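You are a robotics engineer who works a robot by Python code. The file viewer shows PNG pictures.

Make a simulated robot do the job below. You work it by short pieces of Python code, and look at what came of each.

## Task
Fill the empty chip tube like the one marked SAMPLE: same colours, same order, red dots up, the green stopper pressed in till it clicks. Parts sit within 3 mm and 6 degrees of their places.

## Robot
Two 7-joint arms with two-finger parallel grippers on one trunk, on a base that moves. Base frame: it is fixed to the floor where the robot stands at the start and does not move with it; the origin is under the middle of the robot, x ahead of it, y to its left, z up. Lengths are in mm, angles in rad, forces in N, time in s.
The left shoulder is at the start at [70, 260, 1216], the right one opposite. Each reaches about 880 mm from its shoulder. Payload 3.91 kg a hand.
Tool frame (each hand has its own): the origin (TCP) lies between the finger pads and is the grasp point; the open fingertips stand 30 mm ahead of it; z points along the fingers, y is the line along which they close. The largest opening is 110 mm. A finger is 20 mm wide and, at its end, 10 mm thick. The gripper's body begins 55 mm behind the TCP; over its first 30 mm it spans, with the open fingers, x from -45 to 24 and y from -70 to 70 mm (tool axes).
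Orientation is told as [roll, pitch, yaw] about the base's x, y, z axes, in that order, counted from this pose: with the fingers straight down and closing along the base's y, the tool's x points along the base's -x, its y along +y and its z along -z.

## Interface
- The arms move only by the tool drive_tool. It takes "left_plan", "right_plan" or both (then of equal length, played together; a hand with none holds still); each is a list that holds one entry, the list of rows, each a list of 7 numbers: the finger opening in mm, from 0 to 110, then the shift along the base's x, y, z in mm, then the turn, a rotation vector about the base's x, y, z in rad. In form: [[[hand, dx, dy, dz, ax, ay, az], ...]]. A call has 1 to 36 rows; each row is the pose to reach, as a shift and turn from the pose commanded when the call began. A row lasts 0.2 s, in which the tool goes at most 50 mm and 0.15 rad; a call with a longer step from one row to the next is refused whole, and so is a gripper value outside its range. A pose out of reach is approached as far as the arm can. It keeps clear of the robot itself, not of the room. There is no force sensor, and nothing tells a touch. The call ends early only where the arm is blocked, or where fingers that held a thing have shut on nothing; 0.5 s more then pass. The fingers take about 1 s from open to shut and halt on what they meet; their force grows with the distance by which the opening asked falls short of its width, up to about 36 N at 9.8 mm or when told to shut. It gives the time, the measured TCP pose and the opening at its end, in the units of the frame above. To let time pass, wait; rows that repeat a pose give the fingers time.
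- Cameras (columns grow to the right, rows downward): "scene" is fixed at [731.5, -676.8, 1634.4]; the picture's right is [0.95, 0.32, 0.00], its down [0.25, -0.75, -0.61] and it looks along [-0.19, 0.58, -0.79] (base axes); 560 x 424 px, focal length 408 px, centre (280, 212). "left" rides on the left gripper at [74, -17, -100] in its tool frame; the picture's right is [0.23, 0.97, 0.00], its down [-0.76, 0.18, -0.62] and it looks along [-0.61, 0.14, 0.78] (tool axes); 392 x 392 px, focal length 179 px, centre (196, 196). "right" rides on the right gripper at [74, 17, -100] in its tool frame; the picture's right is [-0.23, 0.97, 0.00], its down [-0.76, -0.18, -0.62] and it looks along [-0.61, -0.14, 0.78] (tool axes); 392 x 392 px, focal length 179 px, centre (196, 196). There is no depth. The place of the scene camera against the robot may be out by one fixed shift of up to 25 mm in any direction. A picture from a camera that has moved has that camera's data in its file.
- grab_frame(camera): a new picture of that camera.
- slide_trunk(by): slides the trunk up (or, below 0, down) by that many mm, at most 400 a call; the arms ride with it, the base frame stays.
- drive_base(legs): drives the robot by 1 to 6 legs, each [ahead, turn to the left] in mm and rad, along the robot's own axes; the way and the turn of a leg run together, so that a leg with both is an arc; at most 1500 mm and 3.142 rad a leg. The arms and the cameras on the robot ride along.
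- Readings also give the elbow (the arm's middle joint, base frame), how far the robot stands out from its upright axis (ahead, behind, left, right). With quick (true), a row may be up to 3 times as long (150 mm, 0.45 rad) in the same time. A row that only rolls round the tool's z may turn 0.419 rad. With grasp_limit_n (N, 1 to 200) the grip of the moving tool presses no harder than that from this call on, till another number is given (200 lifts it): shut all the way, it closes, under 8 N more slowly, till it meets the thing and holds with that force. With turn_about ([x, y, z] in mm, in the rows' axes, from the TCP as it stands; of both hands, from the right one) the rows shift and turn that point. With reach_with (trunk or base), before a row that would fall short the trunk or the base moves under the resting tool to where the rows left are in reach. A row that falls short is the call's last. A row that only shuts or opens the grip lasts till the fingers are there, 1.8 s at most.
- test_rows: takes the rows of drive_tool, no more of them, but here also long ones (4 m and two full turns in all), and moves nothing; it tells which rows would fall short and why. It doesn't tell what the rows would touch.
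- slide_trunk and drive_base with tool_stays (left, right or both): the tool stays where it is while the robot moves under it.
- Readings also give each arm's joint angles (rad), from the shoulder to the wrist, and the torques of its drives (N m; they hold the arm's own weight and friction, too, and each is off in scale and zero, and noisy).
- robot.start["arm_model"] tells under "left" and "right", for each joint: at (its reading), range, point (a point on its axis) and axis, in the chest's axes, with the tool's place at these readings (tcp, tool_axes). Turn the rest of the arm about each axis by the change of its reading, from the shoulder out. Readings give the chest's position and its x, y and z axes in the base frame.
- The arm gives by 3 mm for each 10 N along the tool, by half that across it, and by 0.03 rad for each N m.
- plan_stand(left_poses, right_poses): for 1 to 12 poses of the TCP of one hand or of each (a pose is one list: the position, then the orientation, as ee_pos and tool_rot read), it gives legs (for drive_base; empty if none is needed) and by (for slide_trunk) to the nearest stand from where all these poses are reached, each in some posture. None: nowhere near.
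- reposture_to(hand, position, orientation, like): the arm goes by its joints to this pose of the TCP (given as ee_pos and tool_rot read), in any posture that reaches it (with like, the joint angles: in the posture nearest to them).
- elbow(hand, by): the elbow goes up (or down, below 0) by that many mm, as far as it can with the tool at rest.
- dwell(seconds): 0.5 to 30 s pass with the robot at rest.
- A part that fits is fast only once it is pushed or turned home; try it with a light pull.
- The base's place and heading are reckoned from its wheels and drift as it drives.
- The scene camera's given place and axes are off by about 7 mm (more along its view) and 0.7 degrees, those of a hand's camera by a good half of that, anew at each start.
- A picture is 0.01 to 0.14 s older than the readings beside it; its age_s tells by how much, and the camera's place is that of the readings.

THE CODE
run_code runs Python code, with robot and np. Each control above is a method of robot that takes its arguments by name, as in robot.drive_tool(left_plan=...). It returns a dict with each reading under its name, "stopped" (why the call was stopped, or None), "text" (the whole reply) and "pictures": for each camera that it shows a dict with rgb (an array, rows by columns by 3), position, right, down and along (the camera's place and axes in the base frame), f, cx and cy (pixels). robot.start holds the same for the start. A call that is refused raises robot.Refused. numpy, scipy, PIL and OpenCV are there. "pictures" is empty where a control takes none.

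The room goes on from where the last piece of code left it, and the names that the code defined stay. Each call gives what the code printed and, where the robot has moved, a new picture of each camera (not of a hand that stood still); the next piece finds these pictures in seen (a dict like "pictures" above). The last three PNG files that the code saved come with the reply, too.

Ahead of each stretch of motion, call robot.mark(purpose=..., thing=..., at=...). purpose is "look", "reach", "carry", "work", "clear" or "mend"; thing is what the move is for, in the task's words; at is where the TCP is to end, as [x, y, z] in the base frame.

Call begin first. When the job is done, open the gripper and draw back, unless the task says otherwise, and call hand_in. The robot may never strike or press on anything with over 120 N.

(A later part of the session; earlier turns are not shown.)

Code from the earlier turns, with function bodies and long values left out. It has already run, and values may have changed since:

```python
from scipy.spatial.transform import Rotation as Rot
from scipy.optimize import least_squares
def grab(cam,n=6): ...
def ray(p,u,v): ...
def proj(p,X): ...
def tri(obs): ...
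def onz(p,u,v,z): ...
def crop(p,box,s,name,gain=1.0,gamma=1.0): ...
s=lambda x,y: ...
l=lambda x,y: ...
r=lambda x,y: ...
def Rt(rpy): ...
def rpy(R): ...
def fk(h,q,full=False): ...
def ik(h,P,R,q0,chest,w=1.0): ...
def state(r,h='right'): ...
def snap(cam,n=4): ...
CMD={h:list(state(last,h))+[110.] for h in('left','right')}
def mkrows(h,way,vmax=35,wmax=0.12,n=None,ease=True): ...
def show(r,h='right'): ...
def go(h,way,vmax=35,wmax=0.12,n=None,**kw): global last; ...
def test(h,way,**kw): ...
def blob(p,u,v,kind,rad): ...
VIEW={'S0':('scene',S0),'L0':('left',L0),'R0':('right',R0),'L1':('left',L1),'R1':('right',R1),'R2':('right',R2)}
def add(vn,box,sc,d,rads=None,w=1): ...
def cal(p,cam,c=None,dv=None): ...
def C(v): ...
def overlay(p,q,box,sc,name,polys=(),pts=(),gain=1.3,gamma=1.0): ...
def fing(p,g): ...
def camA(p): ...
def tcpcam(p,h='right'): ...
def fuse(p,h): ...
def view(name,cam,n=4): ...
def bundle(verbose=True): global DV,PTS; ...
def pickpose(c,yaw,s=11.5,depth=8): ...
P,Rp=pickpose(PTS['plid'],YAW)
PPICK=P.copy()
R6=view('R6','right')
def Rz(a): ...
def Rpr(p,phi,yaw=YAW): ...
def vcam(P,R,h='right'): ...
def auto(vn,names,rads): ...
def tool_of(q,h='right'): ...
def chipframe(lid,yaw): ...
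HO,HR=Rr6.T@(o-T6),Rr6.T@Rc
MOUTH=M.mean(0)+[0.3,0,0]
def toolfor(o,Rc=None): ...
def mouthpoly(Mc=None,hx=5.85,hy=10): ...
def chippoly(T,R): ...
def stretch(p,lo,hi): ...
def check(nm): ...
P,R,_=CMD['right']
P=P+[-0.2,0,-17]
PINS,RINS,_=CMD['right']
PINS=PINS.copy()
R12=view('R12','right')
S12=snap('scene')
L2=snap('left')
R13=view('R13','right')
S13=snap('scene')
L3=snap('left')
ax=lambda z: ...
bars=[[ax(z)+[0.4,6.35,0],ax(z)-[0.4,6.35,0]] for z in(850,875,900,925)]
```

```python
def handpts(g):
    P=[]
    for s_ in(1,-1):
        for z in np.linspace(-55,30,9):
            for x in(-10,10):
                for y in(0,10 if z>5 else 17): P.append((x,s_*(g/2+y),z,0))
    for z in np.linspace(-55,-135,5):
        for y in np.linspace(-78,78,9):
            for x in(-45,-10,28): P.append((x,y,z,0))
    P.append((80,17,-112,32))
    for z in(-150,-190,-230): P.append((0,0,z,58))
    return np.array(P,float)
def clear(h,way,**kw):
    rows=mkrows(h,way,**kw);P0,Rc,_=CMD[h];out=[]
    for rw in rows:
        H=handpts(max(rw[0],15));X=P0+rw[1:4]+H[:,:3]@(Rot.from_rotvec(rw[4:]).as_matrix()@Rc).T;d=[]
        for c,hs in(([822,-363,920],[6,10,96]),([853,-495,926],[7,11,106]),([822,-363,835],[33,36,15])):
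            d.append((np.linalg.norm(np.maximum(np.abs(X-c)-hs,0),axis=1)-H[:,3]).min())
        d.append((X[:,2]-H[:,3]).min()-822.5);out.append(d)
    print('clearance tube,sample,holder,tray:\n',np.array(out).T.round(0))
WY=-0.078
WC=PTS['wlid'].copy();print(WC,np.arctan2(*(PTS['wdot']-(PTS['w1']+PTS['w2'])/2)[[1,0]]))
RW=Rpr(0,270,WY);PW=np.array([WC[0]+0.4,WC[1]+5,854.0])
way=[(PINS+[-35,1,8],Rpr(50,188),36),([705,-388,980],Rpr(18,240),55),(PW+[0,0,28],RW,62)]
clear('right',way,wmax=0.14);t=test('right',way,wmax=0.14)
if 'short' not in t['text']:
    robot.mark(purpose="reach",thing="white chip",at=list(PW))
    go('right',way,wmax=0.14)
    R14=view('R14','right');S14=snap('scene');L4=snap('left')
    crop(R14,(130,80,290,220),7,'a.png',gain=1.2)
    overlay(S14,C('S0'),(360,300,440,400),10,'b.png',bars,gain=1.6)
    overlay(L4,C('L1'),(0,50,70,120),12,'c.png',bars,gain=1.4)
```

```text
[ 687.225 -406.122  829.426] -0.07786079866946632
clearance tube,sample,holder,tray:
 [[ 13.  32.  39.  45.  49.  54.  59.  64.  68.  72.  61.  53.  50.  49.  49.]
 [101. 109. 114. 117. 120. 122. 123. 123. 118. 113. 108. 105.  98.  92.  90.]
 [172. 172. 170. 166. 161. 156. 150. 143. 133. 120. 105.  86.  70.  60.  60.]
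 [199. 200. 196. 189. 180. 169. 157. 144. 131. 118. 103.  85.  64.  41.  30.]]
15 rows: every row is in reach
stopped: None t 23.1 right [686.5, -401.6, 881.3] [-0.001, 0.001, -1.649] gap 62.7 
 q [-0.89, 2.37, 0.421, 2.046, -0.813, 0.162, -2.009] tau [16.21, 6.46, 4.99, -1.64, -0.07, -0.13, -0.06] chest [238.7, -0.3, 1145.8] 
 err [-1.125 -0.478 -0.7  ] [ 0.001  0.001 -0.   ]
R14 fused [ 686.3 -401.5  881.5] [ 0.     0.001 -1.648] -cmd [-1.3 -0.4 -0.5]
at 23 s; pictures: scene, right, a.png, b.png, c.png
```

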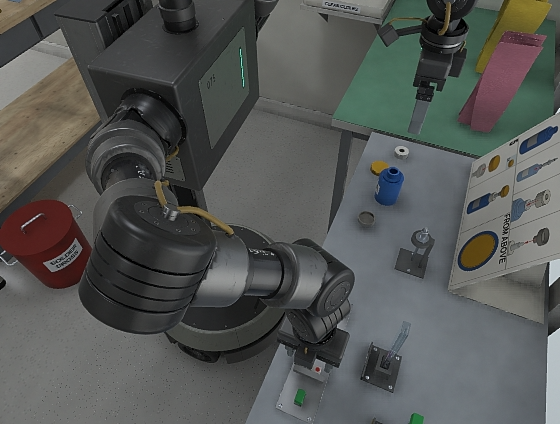

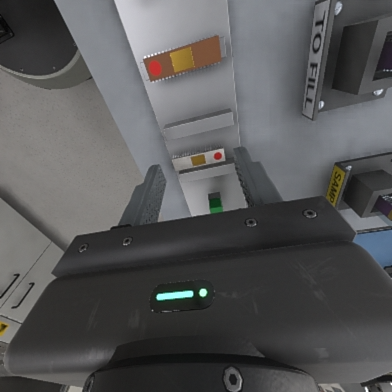

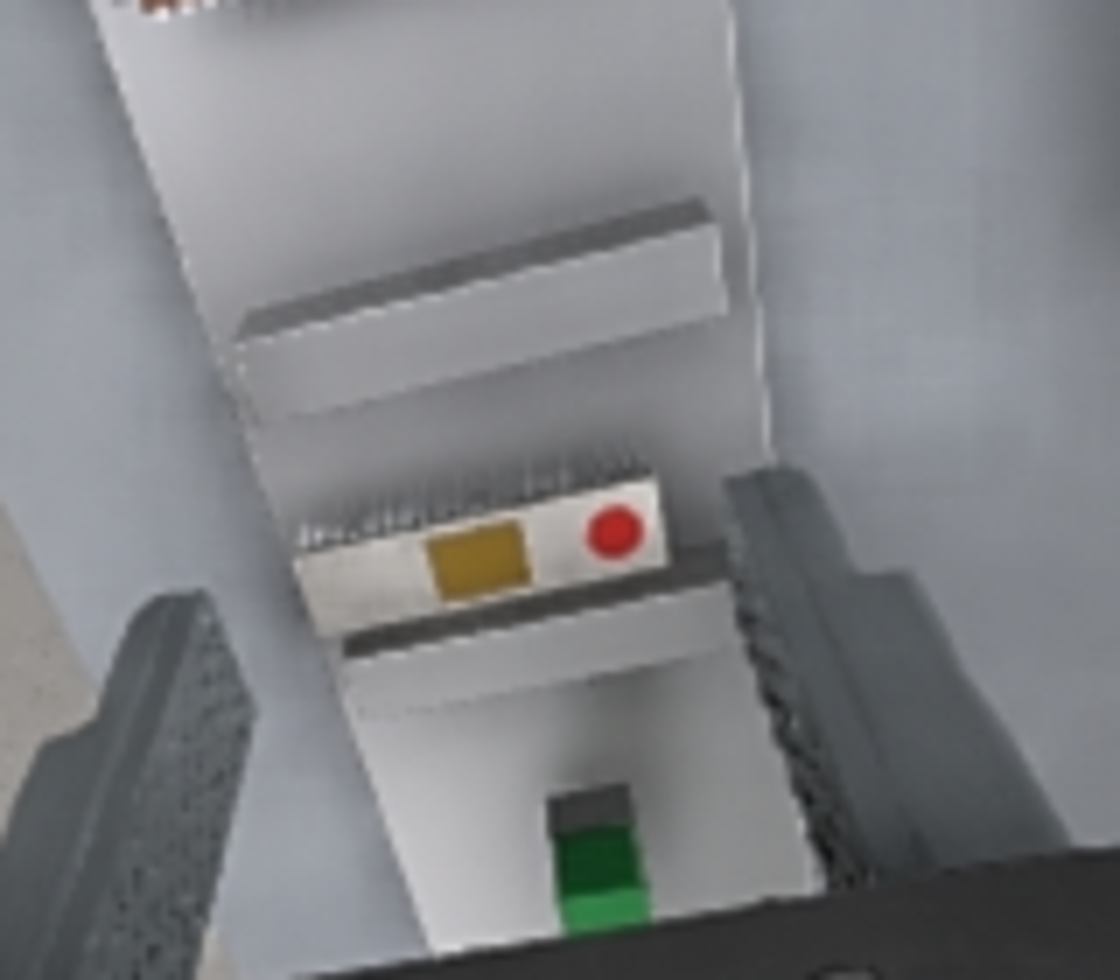

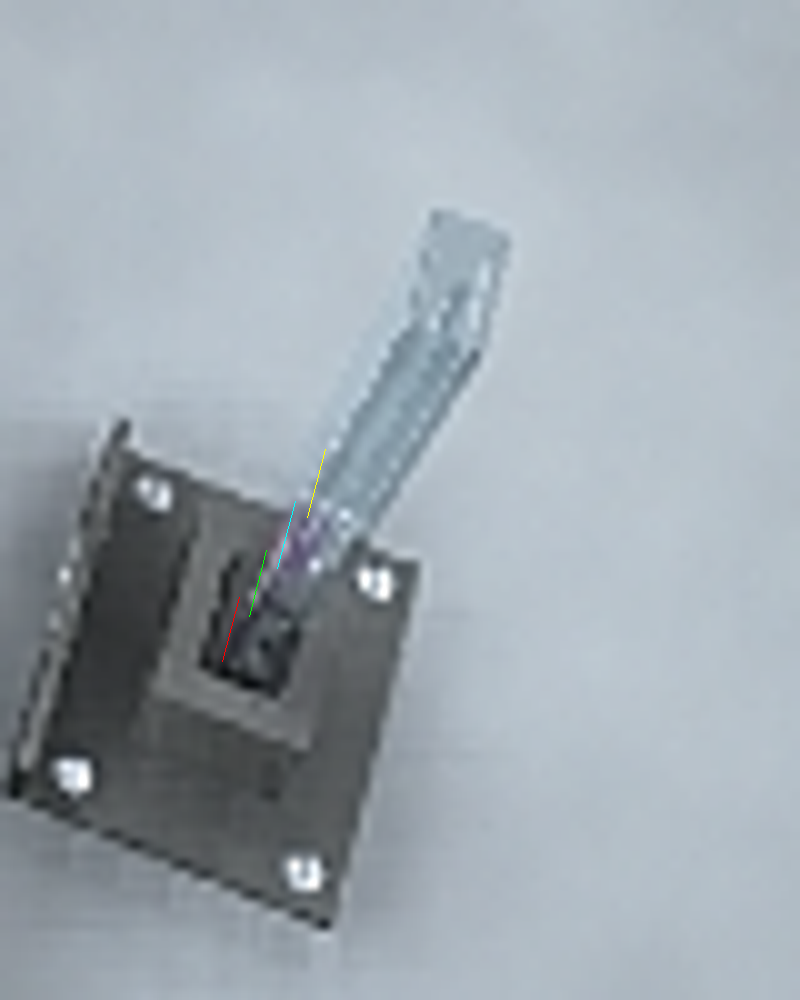

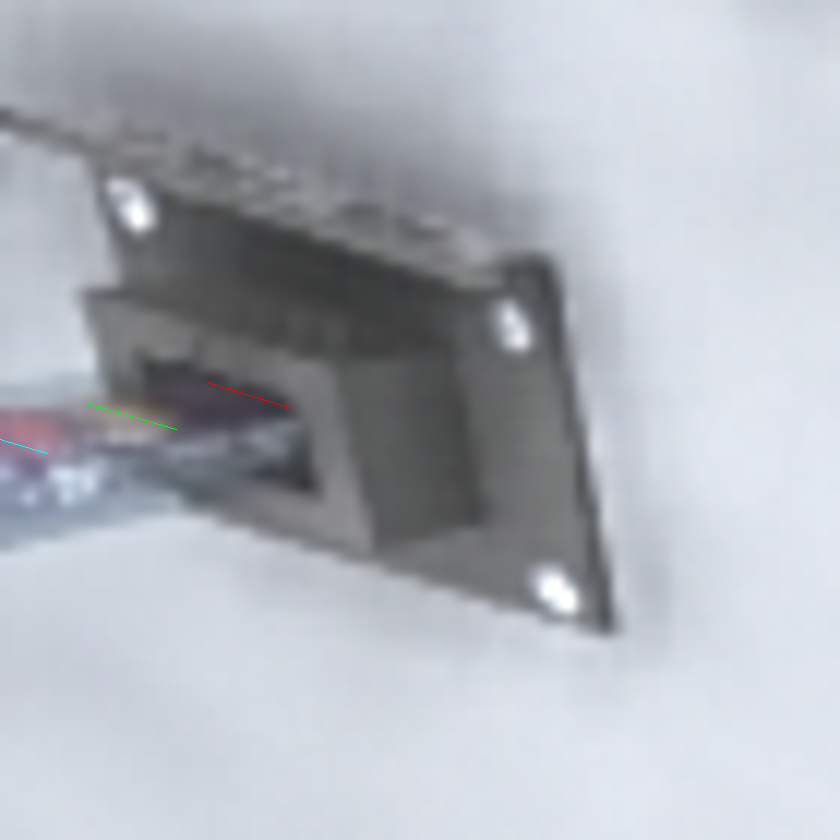

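```python
auto('R14',['wlid','wdot'],(7.5,12));auto('R14',['blid','bdot'],(10,19))
add('R14',(130,80),7,dict(w1=(318,641),w2=(297,561)),w=0.5)
add('R12',(170,150),14,dict(tBL=(283,312),tBR=(577,252),tFR=(608,410),tFL=(299,470),h2=(453,868)),w=0.7)
bundle()
q=C('R14')
print('white corners',[onz(q,130+x/7,80+y/7,PTS['wlid'][2]-0.6).round(1) for x,y in((318,641),(297,561),(655,476),(668,565))])
zr=835
print('purple rib',[onz(q,130+x/7,80+y/7,zr).round(1) for x,y in((234,345),(718,223),(728,313),(258,428))],'foot',[onz(q,130+x/7,80+y/7,822.5).round(1) for x,y in((247,316),(701,198))])
print('white rib',[onz(q,130+x/7,80+y/7,zr).round(1) for x,y in((343,659),(730,580),(358,720))],'foot',onz(q,130+343/7,80+640/7,822.5))
print('foot R4',tri([(C('R4'),120+845/11,110+131/11),(q,130+247/7,80+316/7),(C('R3'),125+666/11,55+57/11)]))
M=np.array([PTS[k] for k in('tFL','tBL','tBR','tFR')]);print(M.mean(0),MOUTH)
```

```text
moved R14 wlid -1.0180153973498705 1.2584143153929688
moved R14 wdot -1.0768367317512855 1.246911540705355
moved R14 blid -1.3198107566991553 2.2824373861975786
moved R14 bdot -1.1229874437528906 2.6557135001774697
scene [-0.785 -2.34  21.372] [ 14.132 -14.747  -7.845] sd [2.918 2.129 1.943] [2.615 3.416 2.331]
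left [-1.483  2.809 -4.212] [-6.227 -0.533 -5.949] sd [1.626 2.099 1.878] [3.648 3.03  3.246]
right [-1.212  4.629 -8.414] [ 0.91  -0.318  0.69 ] sd [0.366 0.388 0.568] [1.624 1.563 1.944]
L0 rms 0.2 dv [-1.024 -0.988  0.737] [-2.11   1.026  1.031]
L1 rms 0.12 dv [-0.024  0.086 -0.05 ] [-0.121 -0.122 -0.392]
R0 rms 0.19 dv [ 0.32  -0.027  0.281] [-0.261  0.127 -0.808]
R1 rms 0.15 dv [0.01  0.585 0.11 ] [-1.658  0.017  0.62 ]
R12 rms 0.1 dv [-0.11   0.465  0.12 ] [-0.541 -0.199 -0.048]
R14 rms 0.21 dv [ 0.29  -0.674 -0.138] [0.647 0.055 0.455]
R2 rms 0.16 dv [-0.802  0.333 -0.112] [ 0.175 -0.369 -1.193]
R3 rms 0.18 dv [ 0.487 -0.31  -0.283] [ 0.815 -0.194  0.944]
R4 rms 0.24 dv [-0.006 -0.393 -0.255] [0.068 0.087 0.105]
R5 rms 0.13 dv [0.097 0.101 0.125] [-0.073  0.214 -0.701]
R6 rms 0.04 dv [-0.127  0.581 -0.229] [-0.459 -0.006  0.114]
R7 rms 0.13 dv [ 0.345 -0.43   0.001] [ 0.896  0.66  -0.194]
S0 rms 0.19 dv [-0. -0.  0.] [ 0. -0. -0.]
bdot [ 680.  -325.7  839.7] [0.4 0.3 0.5]
blid [ 699.2 -327.   839.7] [0.4 0.3 0.5]
g1 [ 683.  -477.   847.4] [1.  1.  1.2]
g2 [ 685.6 -456.5  847. ] [1.  0.8 1.1]
g3 [ 697.4 -457.6  846.7] [1.2 1.  1.2]
g4 [ 694.8 -478.2  847.5] [1.1 1.  1.2]
h1 [ 802.3 -332.2  825.6] [0.6 0.4 0.8]
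h2 [ 845.8 -335.2  826.5] [0.6 0.3 0.8]
h3 [ 798.2 -390.2  826. ] [0.5 0.3 0.8]
h4 [ 842.  -393.1  826. ] [0.6 0.3 0.8]
kdot [ 721.7 -281.6  840. ] [0.5 0.3 0.6]
klid [ 702.4 -280.2  839.7] [0.5 0.4 0.6]
m2 [ 877.2 -467.5  825.3] [1.2 0.6 1.3]
p1 [ 670.4 -378.3  838.5] [0.8 0.4 1.1]
p2 [ 671.7 -365.9  838.3] [0.9 0.4 1.1]
p3 [ 722.6 -369.6  838.5] [1.3 0.4 1.3]
p4 [ 721.2 -382.5  838.5] [1.3 0.5 1.2]
pdot [ 676.9 -372.6  839.1] [0.4 0.3 0.6]
plid [ 696.1 -373.8  839.5] [0.4 0.3 0.6]
r1 [ 663.2 -423.5  835.1] [0.8 0.6 1.2]
s1 [ 676.4 -254.7  823.8] [0.5 0.4 0.7]
s2 [ 732.5 -258.1  823.4] [0.5 0.4 0.7]
s3 [ 660.3 -489.4  823.2] [0.5 0.5 0.7]
s4 [ 716.2 -493.5  823.3] [0.5 0.4 0.8]
tBL [ 828.7 -353.1 1015.9] [0.9 0.5 1. ]
tBR [ 827.2 -373.3 1015.9] [0.8 0.4 0.9]
tFL [ 816.7 -352.1 1015.9] [0.8 0.5 1. ]
tFR [ 815.3 -372.9 1016. ] [0.7 0.4 0.9]
vpdot [ 849.3 -495.   892.9] [1.5 0.8 1.8]
w1 [ 659.9 -410.6  830.1] [0.5 0.4 0.7]
w2 [ 661.5 -398.2  829.1] [0.5 0.4 0.7]
wdot [ 705.8 -407.6  830.1] [0.4 0.3 0.6]
wlid [ 686.5 -406.2  829.9] [0.4 0.3 0.6]
white corners [array([ 659.7, -411.6,  829.3]), array([ 661.7, -398.6,  829.3]), array([ 712.8, -401.5,  829.3]), array([ 711.8, -415.1,  829.3])]
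purple rib [array([ 667.1, -366.7,  835. ]), array([ 726.2, -370.9,  835. ]), array([ 725.5, -381.2,  835. ]), array([ 665.7, -377.2,  835. ])] foot [array([ 666.9, -366.9,  822.5]), array([ 726.1, -370.9,  822.5])]
white rib [array([ 663.7, -412.6,  835. ]), array([ 719.4, -416.9,  835. ]), array([ 662.1, -423.2,  835. ])] foot [ 661.334 -416.211  822.5  ]
foot R4 (array([ 667.036, -366.303,  823.143]), [array([-0.1,  0.2]), array([-0.2, -0.5]), array([-0.3,  0.1])])
[ 821.99  -362.846 1015.938] [ 822.12  -362.74  1015.714]
at 23 s; pictures: none, as the robot has not moved
```

```python
PW=np.array([687.5,-400.9,854.8])
robot.mark(purpose="reach",thing="white chip",at=list(PW))
go('right',[(PW,RW,62)],vmax=12)
R15=view('R15','right')
go('right',[(PW,RW,0)],grasp_limit_n=12)
R16=view('R16','right')
crop(R15,(130,110,290,220),7,'a.png',gain=1.2)
crop(R16,(130,110,290,220),7,'b.png',gain=1.2)
```

```text
stopped: None t 24.4 right [687.4, -401.3, 855.5] [-0.001, 0.001, -1.649] gap 62.7 
 q [-0.967, 2.367, 0.435, 2.023, -0.791, 0.112, -2.018] tau [15.86, 5.86, 4.83, -1.4, -0.14, -0.12, -0.13] chest [238.8, -0.7, 1146.0] 
 err [-0.1 -0.4  0.7] [ 0.001  0.001 -0.   ]
R15 fused [ 687.4 -402.1  855.7] [-0.     0.001 -1.648] -cmd [-0.1 -1.2  0.9]
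stopped: None t 25.7 right [687.8, -401.1, 855.1] [-0.001, 0.003, -1.649] gap 51.3 
 q [-0.967, 2.367, 0.435, 2.021, -0.789, 0.113, -2.019] tau [15.8, 5.99, 4.75, -1.82, -0.13, -0.09, -0.1] chest [238.8, -0.4, 1146.0] 
 err [ 0.3 -0.2  0.3] [ 0.003  0.001 -0.   ]
R16 fused [ 687.9 -402.   855.3] [-0.     0.003 -1.648] -cmd [ 0.4 -1.1  0.5]
at 26 s; pictures: scene, right, a.png, b.png
```

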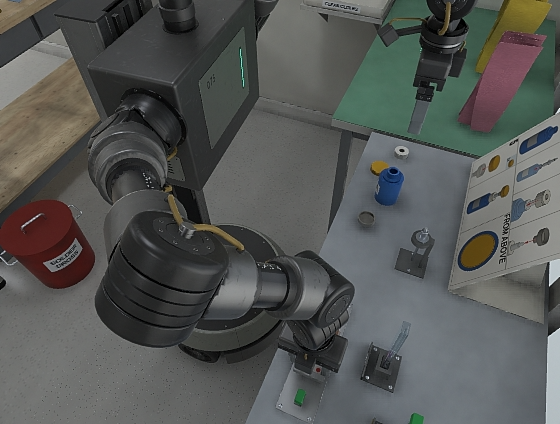

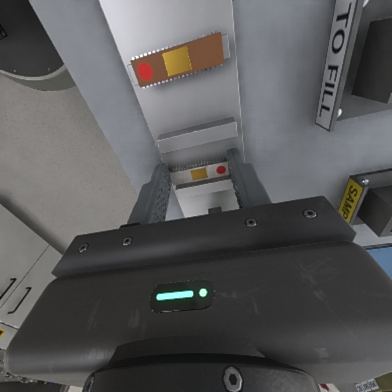

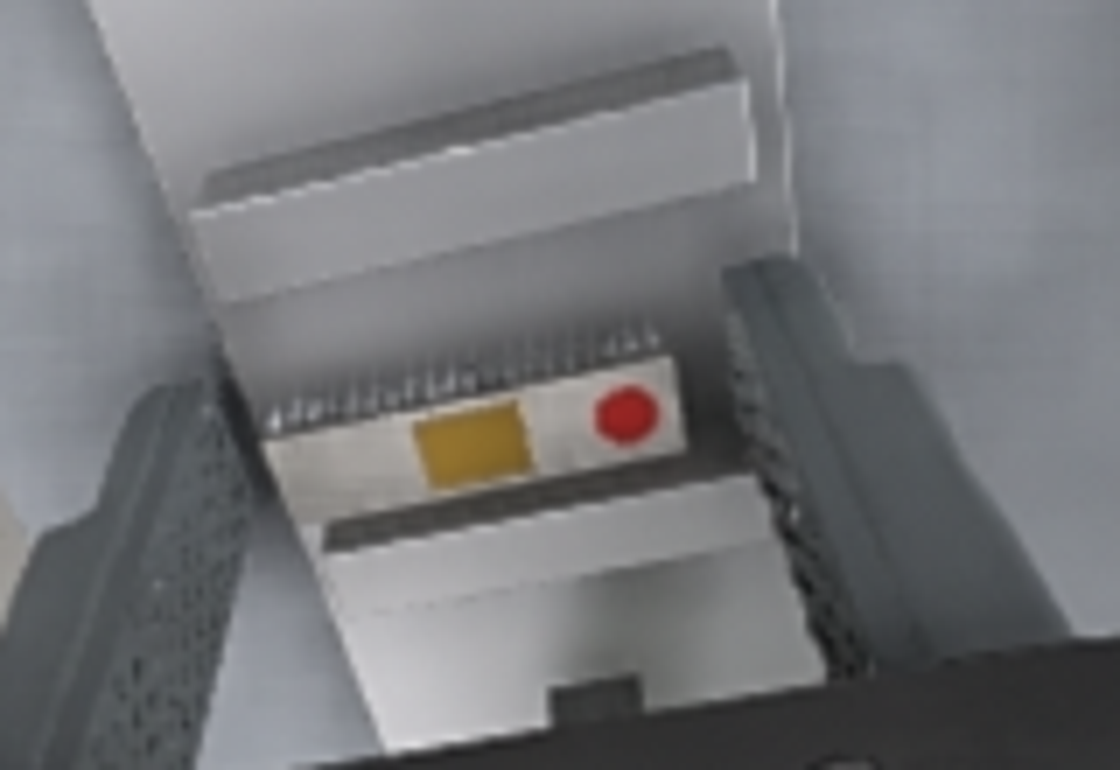

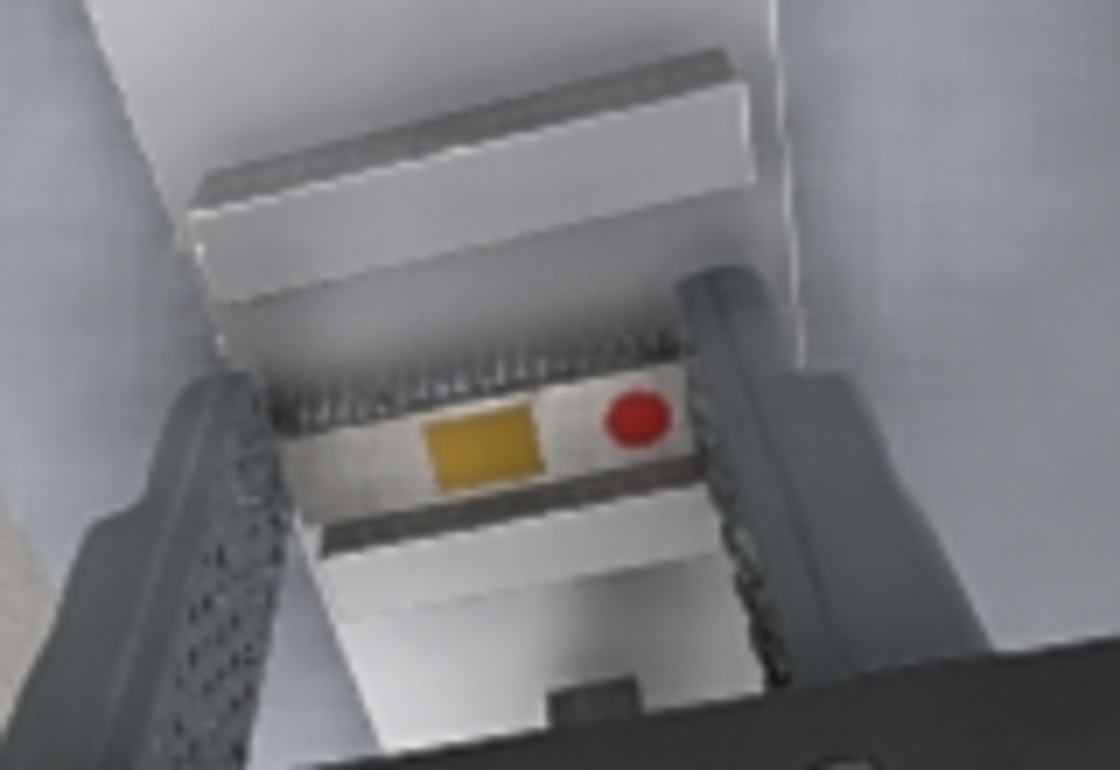

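```python
q=cal(R16,'right');T,R=tool_of(q)
u=blob(R16,130+483/7,110+448/7,'gold',12);ud=blob(R16,130+637/7,110+419/7,'red',8)
wl=onz(q,*u,829.9);wd=onz(q,*ud,829.7);WL=R.T@(wl-T);print(u,ud,wl,wd,WL,R.T@(wd-T))
RIB=np.array([696.1,-374.0,839.5])
RW2=Rpr(0,90,-0.070);PW2=RIB-RW2@WL;PW2[2]=865.3;print(PW2)
way=[(PW+[0,1.5,22],RW,0),([678,-392,895],Rpr(0,180,-0.074),0),(PW2+[0,0,12],RW2,0)]
clear('right',way,wmax=0.145,vmax=14);t=test('right',way,wmax=0.145,vmax=14)
if 'short' not in t['text']:
    robot.mark(purpose="carry",thing="white chip",at=list(PW2))
    go('right',way,wmax=0.145,vmax=14)
    R17=view('R17','right');q=cal(R17,'right')
    ribp=[RIB+Rz(-0.07)@np.array(v) for v in[(-29.7,5.25,-4.5),(29.7,5.25,-4.5),(29.7,-5.25,-4.5),(-29.7,-5.25,-4.5),(-29.7,5.25,-4.5)]]
    overlay(R17,q,(130,110,290,220),7,'a.png',[ribp],gain=1.2)
    print(blob(R17,*u,'gold',12),blob(R17,*ud,'red',8),R17['T']+R17['R']@WL-RIB)
```

```text
(np.float64(198.9998911001606), np.float64(174.0919795268302)) (np.float64(221.14783513225936), np.float64(169.87878951705048)) [ 687.542 -407.47   829.9  ] [ 706.998 -409.327  829.7  ] [-5.56   0.116 25.356] [-5.91  19.657 25.55 ]
[ 695.827 -379.554  865.3  ]
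clearance tube,sample,holder,tray:
 [[ 49.  49.  49.  52.  48.  40.  33.  28.  25.  24.  26.  31.  38.  47.  56.  66.  70.  62.  55.  50.  47.  47.  48.  44.  41.]
 [ 90.  91.  95. 102. 104. 104. 102. 103. 107. 103.  95.  88.  82.  79.  78.  79.  83.  88.  95. 103. 111. 120. 113. 106. 103.]
 [ 71.  81.  82.  82.  83.  84.  86.  89.  91.  94.  97. 100. 102.  99.  97.  94.  92.  89.  87.  84.  82.  80.  79.  77.  74.]
 [ 10.  24.  27.  30.  33.  35.  37.  39.  40.  41.  42.  42.  42.  42.  42.  41.  41.  39.  38.  36.  34.  32.  29.  26.  25.]]
25 rows: every row is in reach
stopped: None t 31.1 right [696.3, -379.4, 877.2] [0.005, 0.0, 1.499] gap 51.3 
 q [-1.007, 2.339, 0.637, 2.026, -0.962, 0.14, 1.155] tau [16.87, 5.03, 5.5, -1.71, -0.2, 0.01, -0.15] chest [238.9, -0.5, 1145.7] 
 err [ 0.473  0.154 -0.1  ] [ 0.     0.005 -0.002]
R17 fused [ 696.2 -380.2  877.2] [ 0.005 -0.001  1.498] -cmd [ 0.4 -0.6 -0.1]
(np.float64(199.18038266725844), np.float64(174.05907320131595)) (np.float64(221.14822341759938), np.float64(169.86477952527983)) [ 0.277 -0.572 12.31 ]
at 31 s; pictures: scene, right, a.png
```

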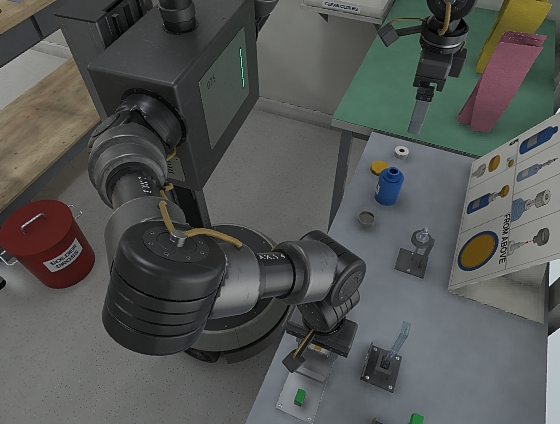

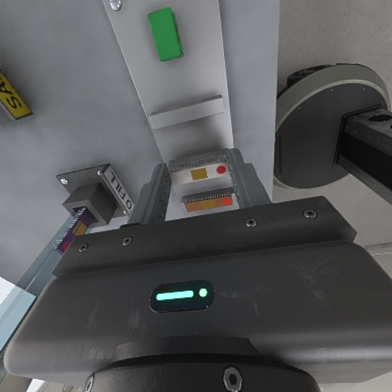

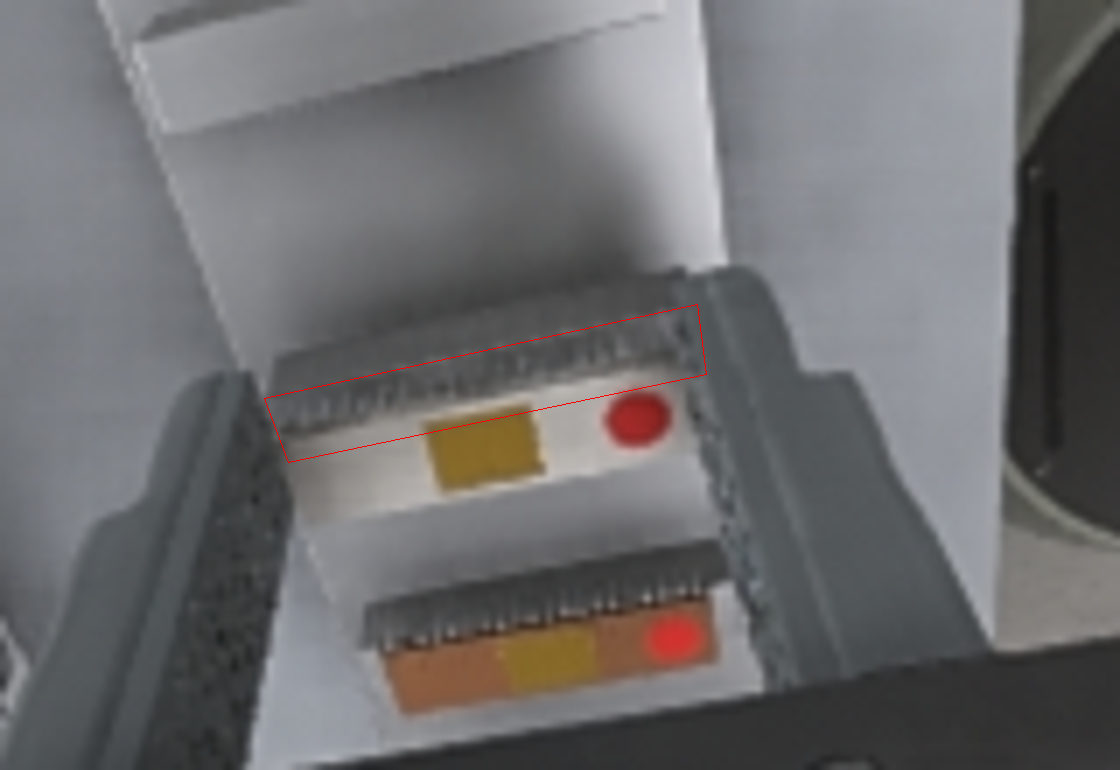

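```python
auto('R17',['blid','bdot'],(7,10));auto('R16',['blid','bdot'],(12,22))
bundle(False)
q=C('R16');T,R=tool_of(q);wl=onz(q,*u,PTS['wlid'][2]);WL=R.T@(wl-T);print(WL)
q=C('R17');T,R=tool_of(q);print(T+R@WL,PTS['plid'],PTS['blid'])
print('rib foot',[onz(q,130+x/7,110+y/7,822.8).round(1) for x,y in((276,355),(684,266))])
crop(R17,(125,0,205,80),12,'a.png',gain=1.3)
crop(R17,(40,170,140,270),9,'b.png',gain=1.4)
```

```text
moved R16 blid -0.14519752538564035 2.0177559228856126
moved R16 bdot 0.4219040491317969 2.2024990599192904
scene [-0.758 -2.544 20.878] [ 13.911 -15.019  -7.987] sd [2.908 2.103 1.922] [2.569 3.373 2.307]
left [-1.268  2.803 -4.399] [-6.201 -0.591 -6.252] sd [1.618 2.1   1.858] [3.64  3.022 3.231]
right [-1.2    4.614 -8.63 ] [ 0.795 -0.392  0.182] sd [0.334 0.376 0.505] [1.61  1.519 1.863]
L0 rms 0.2 dv [-0.932 -1.07   0.647] [-2.026  0.922  0.919]
L1 rms 0.13 dv [-0.02   0.087 -0.05 ] [-0.127 -0.116 -0.393]
R0 rms 0.19 dv [ 0.195 -0.08   0.237] [-0.231  0.059 -0.814]
R1 rms 0.15 dv [-0.038  0.592  0.092] [-1.663 -0.103  0.615]
R12 rms 0.1 dv [-0.081  0.448  0.122] [-0.507 -0.146 -0.052]
R14 rms 0.21 dv [ 0.304 -0.533  0.035] [0.52  0.078 0.438]
R16 rms 0.13 dv [ 0.08  -0.429 -0.518] [ 0.429 -0.152  0.238]
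R17 rms 0.11 dv [0.332 0.155 0.001] [-0.184  0.356 -0.074]
R2 rms 0.16 dv [-0.859  0.366 -0.088] [ 0.13  -0.34  -1.268]
R3 rms 0.19 dv [ 0.412 -0.287 -0.249] [ 0.772 -0.195  0.856]
R4 rms 0.24 dv [-0.127 -0.403 -0.193] [0.07  0.011 0.045]
R5 rms 0.13 dv [-0.036  0.081  0.187] [-0.054  0.101 -0.737]
R6 rms 0.05 dv [-0.262  0.56  -0.165] [-0.443 -0.108  0.082]
R7 rms 0.13 dv [ 0.379 -0.43  -0.009] [ 0.934  0.735 -0.15 ]
S0 rms 0.19 dv [-0. -0.  0.] [ 0. -0. -0.]
[-5.608  0.1   25.485]
[ 696.07  -374.271  851.794] [ 695.983 -373.922  839.469] [ 699.154 -327.093  839.576]
rib foot [array([ 724.7, -381.2,  822.8]), array([ 665.8, -376.9,  822.8])]
at 31 s; pictures: a.png, b.png
```

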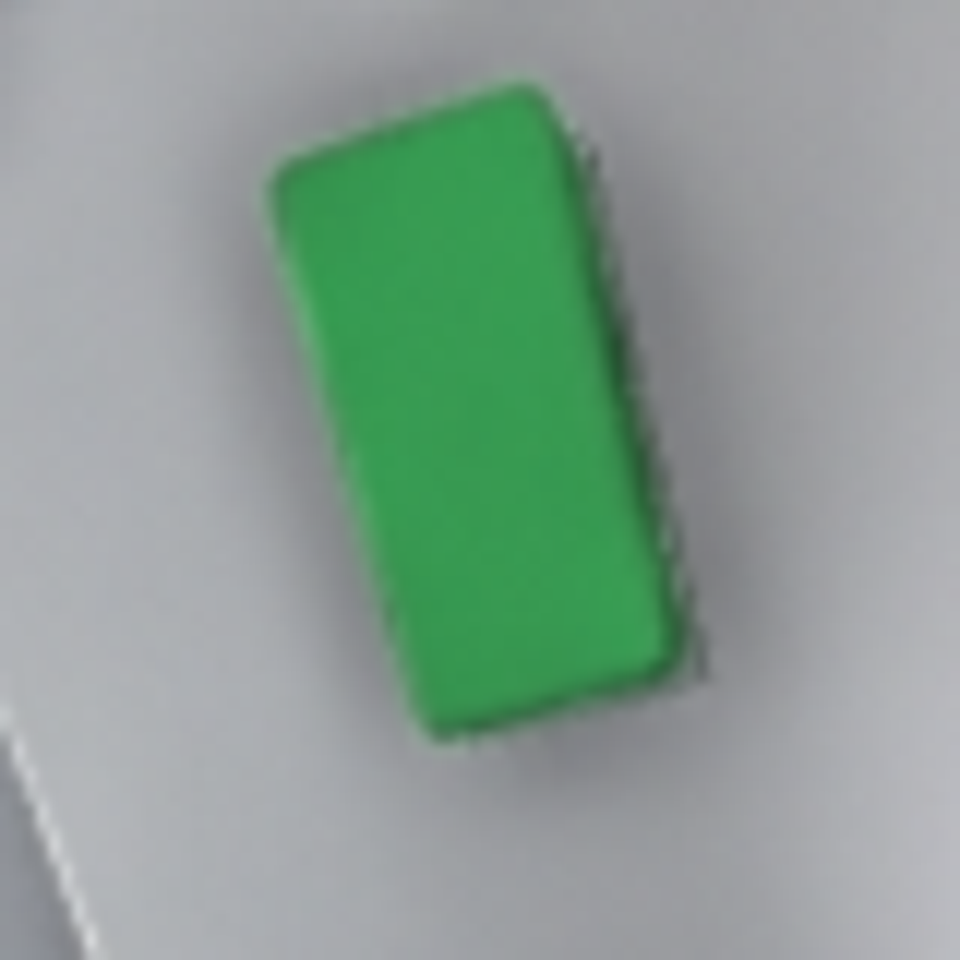

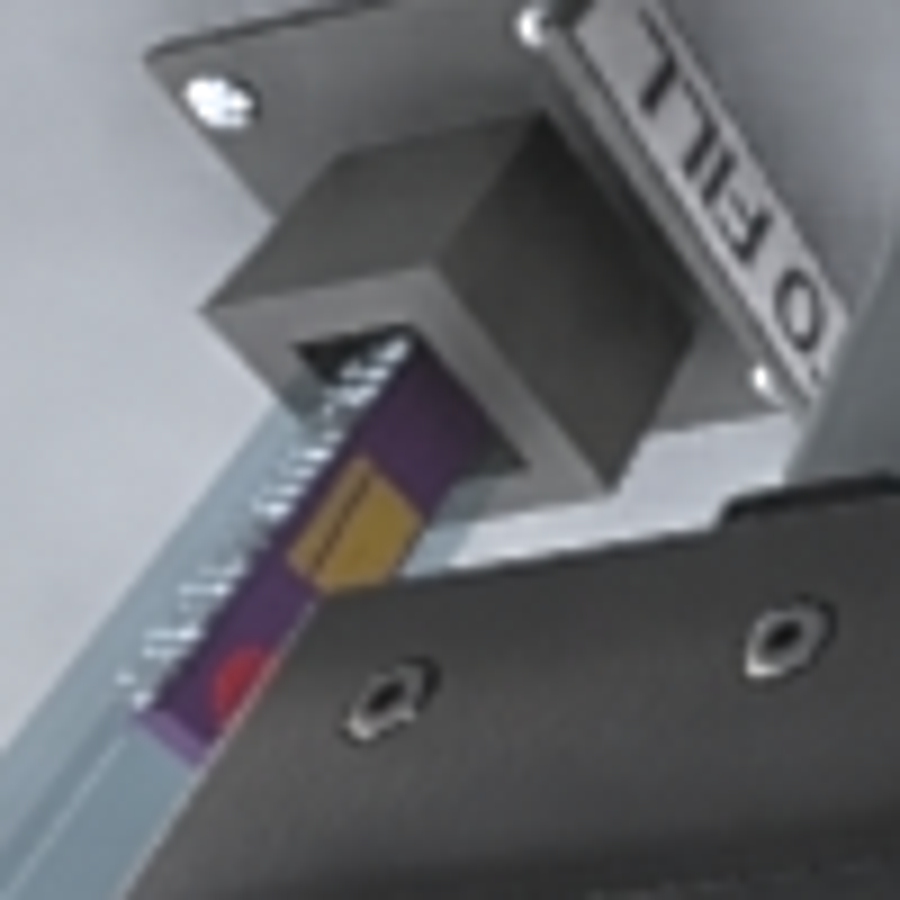

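```python
PW2=CMD['right'][0]+[0,0.2,-11.8]
robot.mark(purpose="carry",thing="white chip",at=list(PW2))
go('right',[(PW2,RW2,0)],vmax=6)
R18=view('R18','right');print(blob(R18,*u,'gold',12),blob(R18,*ud,'red',8))
crop(R18,(130,110,290,220),7,'a.png',gain=1.2)
if np.hypot(*(np.array(blob(R18,*ud,'red',8))-ud))<1.5:
    robot.mark(purpose="clear",thing="white chip",at=list(PW2))
    go('right',[(PW2,RW2,60)])
    way=[(PW2+[0,0,18],RW2,60),([682,-376,890],Rpr(15,45),44),(PPICK+[-1,-0.4,22],Rp,26)]
    clear('right',way,wmax=0.145,vmax=14);t=test('right',way,wmax=0.145,vmax=14)
    if 'short' not in t['text']:
        robot.mark(purpose="reach",thing="white chip",at=list(PPICK))
        go('right',way,wmax=0.145,vmax=14)
        R19=view('R19','right');crop(R19,(140,100,260,200),9,'b.png',gain=1.2)
```

```text
stopped: None t 32.1 right [696.4, -380.1, 866.1] [0.003, 0.001, 1.501] gap 51.3 
 q [-1.037, 2.344, 0.634, 2.018, -0.942, 0.117, 1.15] tau [15.3, 4.7, 5.29, -0.91, 0.0, 0.02, -0.1] chest [238.6, -0.3, 1145.7] 
 err [ 0.573 -0.746  0.6  ] [-0.001  0.003  0.   ]
R18 fused [ 696.6 -380.6  866.3] [ 0.004 -0.     1.502] -cmd [ 0.8 -1.2  0.8]
(np.float64(199.17313662500334), np.float64(174.05272251167557)) (np.float64(221.15629048995413), np.float64(169.86948823629427))
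stopped: None t 32.6 right [696.4, -380.3, 865.9] [0.003, 0.0, 1.501] gap 60.4 
 q [-1.035, 2.344, 0.632, 2.018, -0.942, 0.117, 1.15] tau [15.84, 5.56, 5.52, -1.86, -0.19, -0.04, -0.12] chest [238.8, -0.4, 1145.7] 
 err [ 0.573 -0.946  0.4  ] [0.    0.003 0.   ]
clearance tube,sample,holder,tray:
 [[ 41.  40.  38.  40.  45.  54.  65.  78.  92. 106. 116. 120. 122. 121.]
 [103. 103. 103. 109. 118. 123. 125. 125. 128. 134. 142. 154. 167. 173.]
 [ 52.  53.  54.  57.  61.  66.  71.  76.  80.  84.  88.  92.  95.  95.]
 [ 22.  31.  32.  32.  32.  31.  31.  31.  31.  30.  29.  28.  27.  26.]]
14 rows: every row is in reach
stopped: None t 35.8 right [669.5, -372.4, 879.3] [0.004, -0.528, -0.074] gap 26.3 
 q [-0.918, 2.25, 0.405, 2.442, -0.7, -0.679, 2.826] tau [12.58, 7.18, 4.72, -0.25, 0.1, -0.39, -0.08] chest [238.7, -0.2, 1145.9] 
 err [-0.099 -0.166 -0.097] [ 0.003 -0.005 -0.004]
R19 fused [ 669.8 -372.8  879.6] [ 0.003 -0.528 -0.074] -cmd [ 0.2 -0.5  0.2]
at 36 s; pictures: scene, right, a.png, b.png
```

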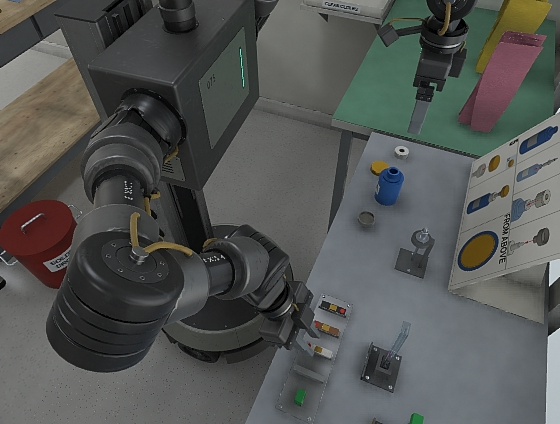

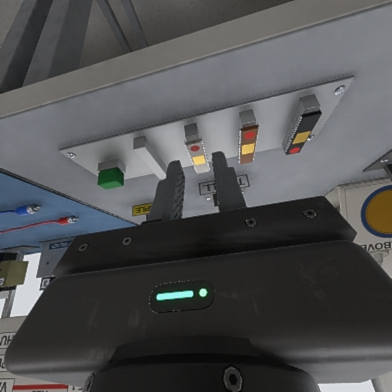

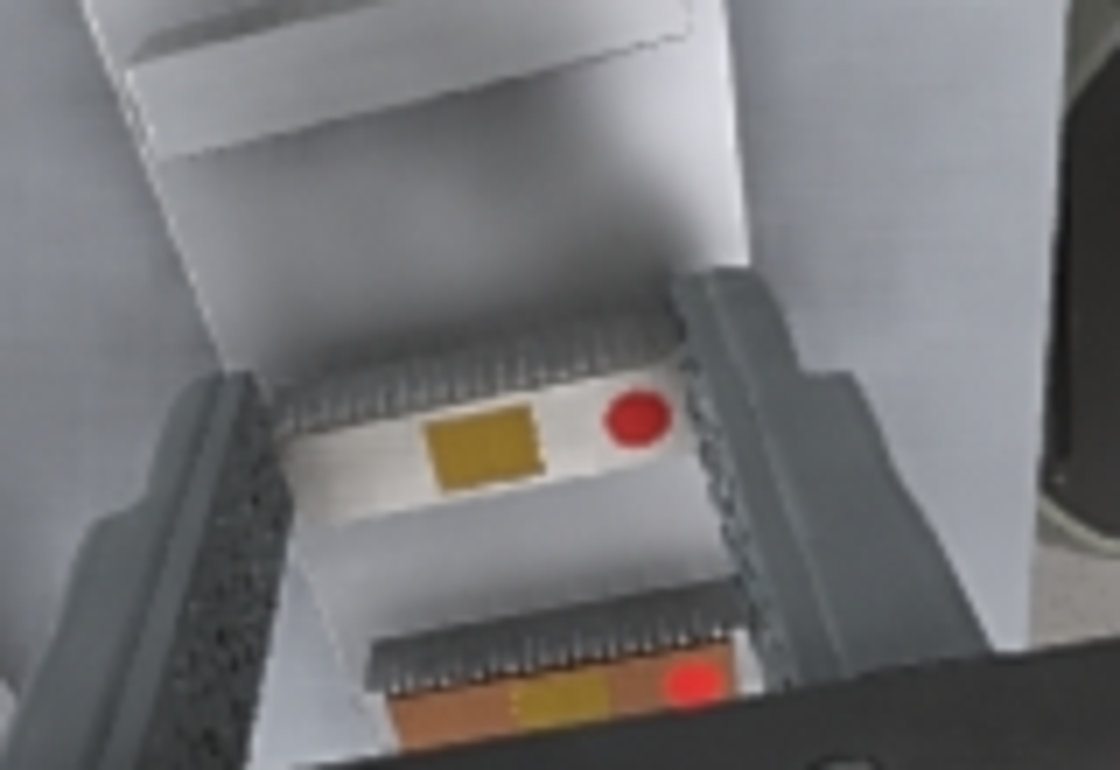

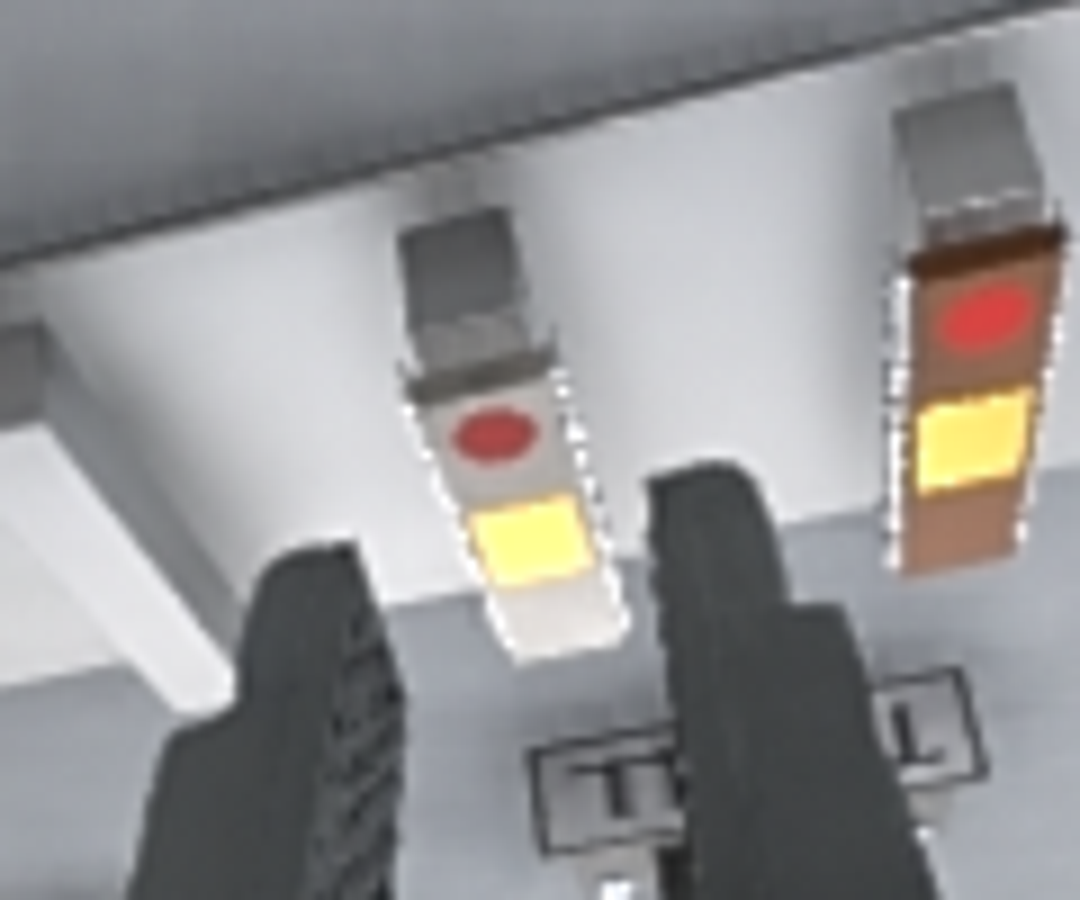

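```python
def localize(vn,obs,sp=0.6,sr=0.0012):
    cam,p=VIEW[vn];X=np.array([o[0] for o in obs]);U=np.array([o[1] for o in obs])
    sol=least_squares(lambda d:np.r_[(proj(cal(p,cam,dv=d),X)-U).ravel()/0.2,d/([sp]*3+[sr]*3)],np.zeros(6),x_scale=[1]*3+[0.002]*3)
    DV[vn]=sol.x;print(vn,'dv',sol.x,'rms',np.sqrt(np.mean(sol.fun[:-6]**2))*0.2);return C(vn)
def feats(vn,names,rads):
    cam,p=VIEW[vn];q=cal(p,cam)
    return [(PTS[n],blob(p,*proj(q,PTS[n]),'red' if n.endswith('dot') else 'gold',rads[0] if n.endswith('dot') else rads[1])) for n in names]
q=localize('R19',feats('R19',['blid','bdot','klid','kdot'],(8,11)))
wl=onz(q,*blob(R19,140+530/9,100+541/9,'gold',11),PTS['plid'][2]);wd=onz(q,*blob(R19,140+495/9,100+436/9,'red',8),PTS['pdot'][2]);print(wl,wd,wl-PTS['plid'],wd-PTS['pdot'])
d=((wl-PTS['plid'])+(wd-PTS['pdot']))/2
assert np.linalg.norm(d)<3
P=PPICK+[d[0],d[1]-0.5,0];PPICK2=P.copy()
go('right',[(P,Rp,26)],vmax=12)
go('right',[(P,Rp,0)],grasp_limit_n=14)
R20=view('R20','right');q=cal(R20,'right');T,R=tool_of(q)
overlay(stretch(R20,20,220),q,(180,150,225,210),18,'a.png',chippoly(T,R),gain=1)
q=cal(R6,'right');T,R=tool_of(q)
overlay(stretch(R6,20,220),q,(180,150,225,210),18,'b.png',chippoly(T,R),gain=1)
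```

```text
R19 dv [-0.287 -0.338 -0.327  0.     0.    -0.001] rms 0.11021478522515293
[ 697.042 -373.912  839.469] [ 678.408 -372.689  839.068] [1.059 0.011 0.   ] [1.58  0.003 0.   ]
stopped: None t 36.7 right [671.5, -373.5, 857.4] [0.002, -0.528, -0.072] gap 26.3 
 q [-1.004, 2.243, 0.419, 2.407, -0.654, -0.723, 2.773] tau [13.47, 5.38, 4.85, 0.46, 0.27, -0.54, -0.15] chest [238.8, -0.6, 1145.9] 
 err [-0.419 -1.172  0.003] [ 0.001 -0.005 -0.003]
stopped: None t 38.0 right [672.0, -373.4, 857.3] [-0.002, -0.521, -0.071] gap 14.9 
 q [-1.002, 2.248, 0.419, 2.402, -0.656, -0.712, 2.777] tau [13.17, 5.9, 4.23, 0.33, 0.07, -0.33, -0.14] chest [238.7, -0.5, 1145.9] 
 err [ 0.081 -1.072 -0.097] [-0.002  0.003 -0.004]
R20 fused [ 671.9 -374.1  857.3] [-0.002 -0.521 -0.071] -cmd [-0.  -1.7 -0.1]
at 38 s; pictures: scene, right, a.png, b.png
```

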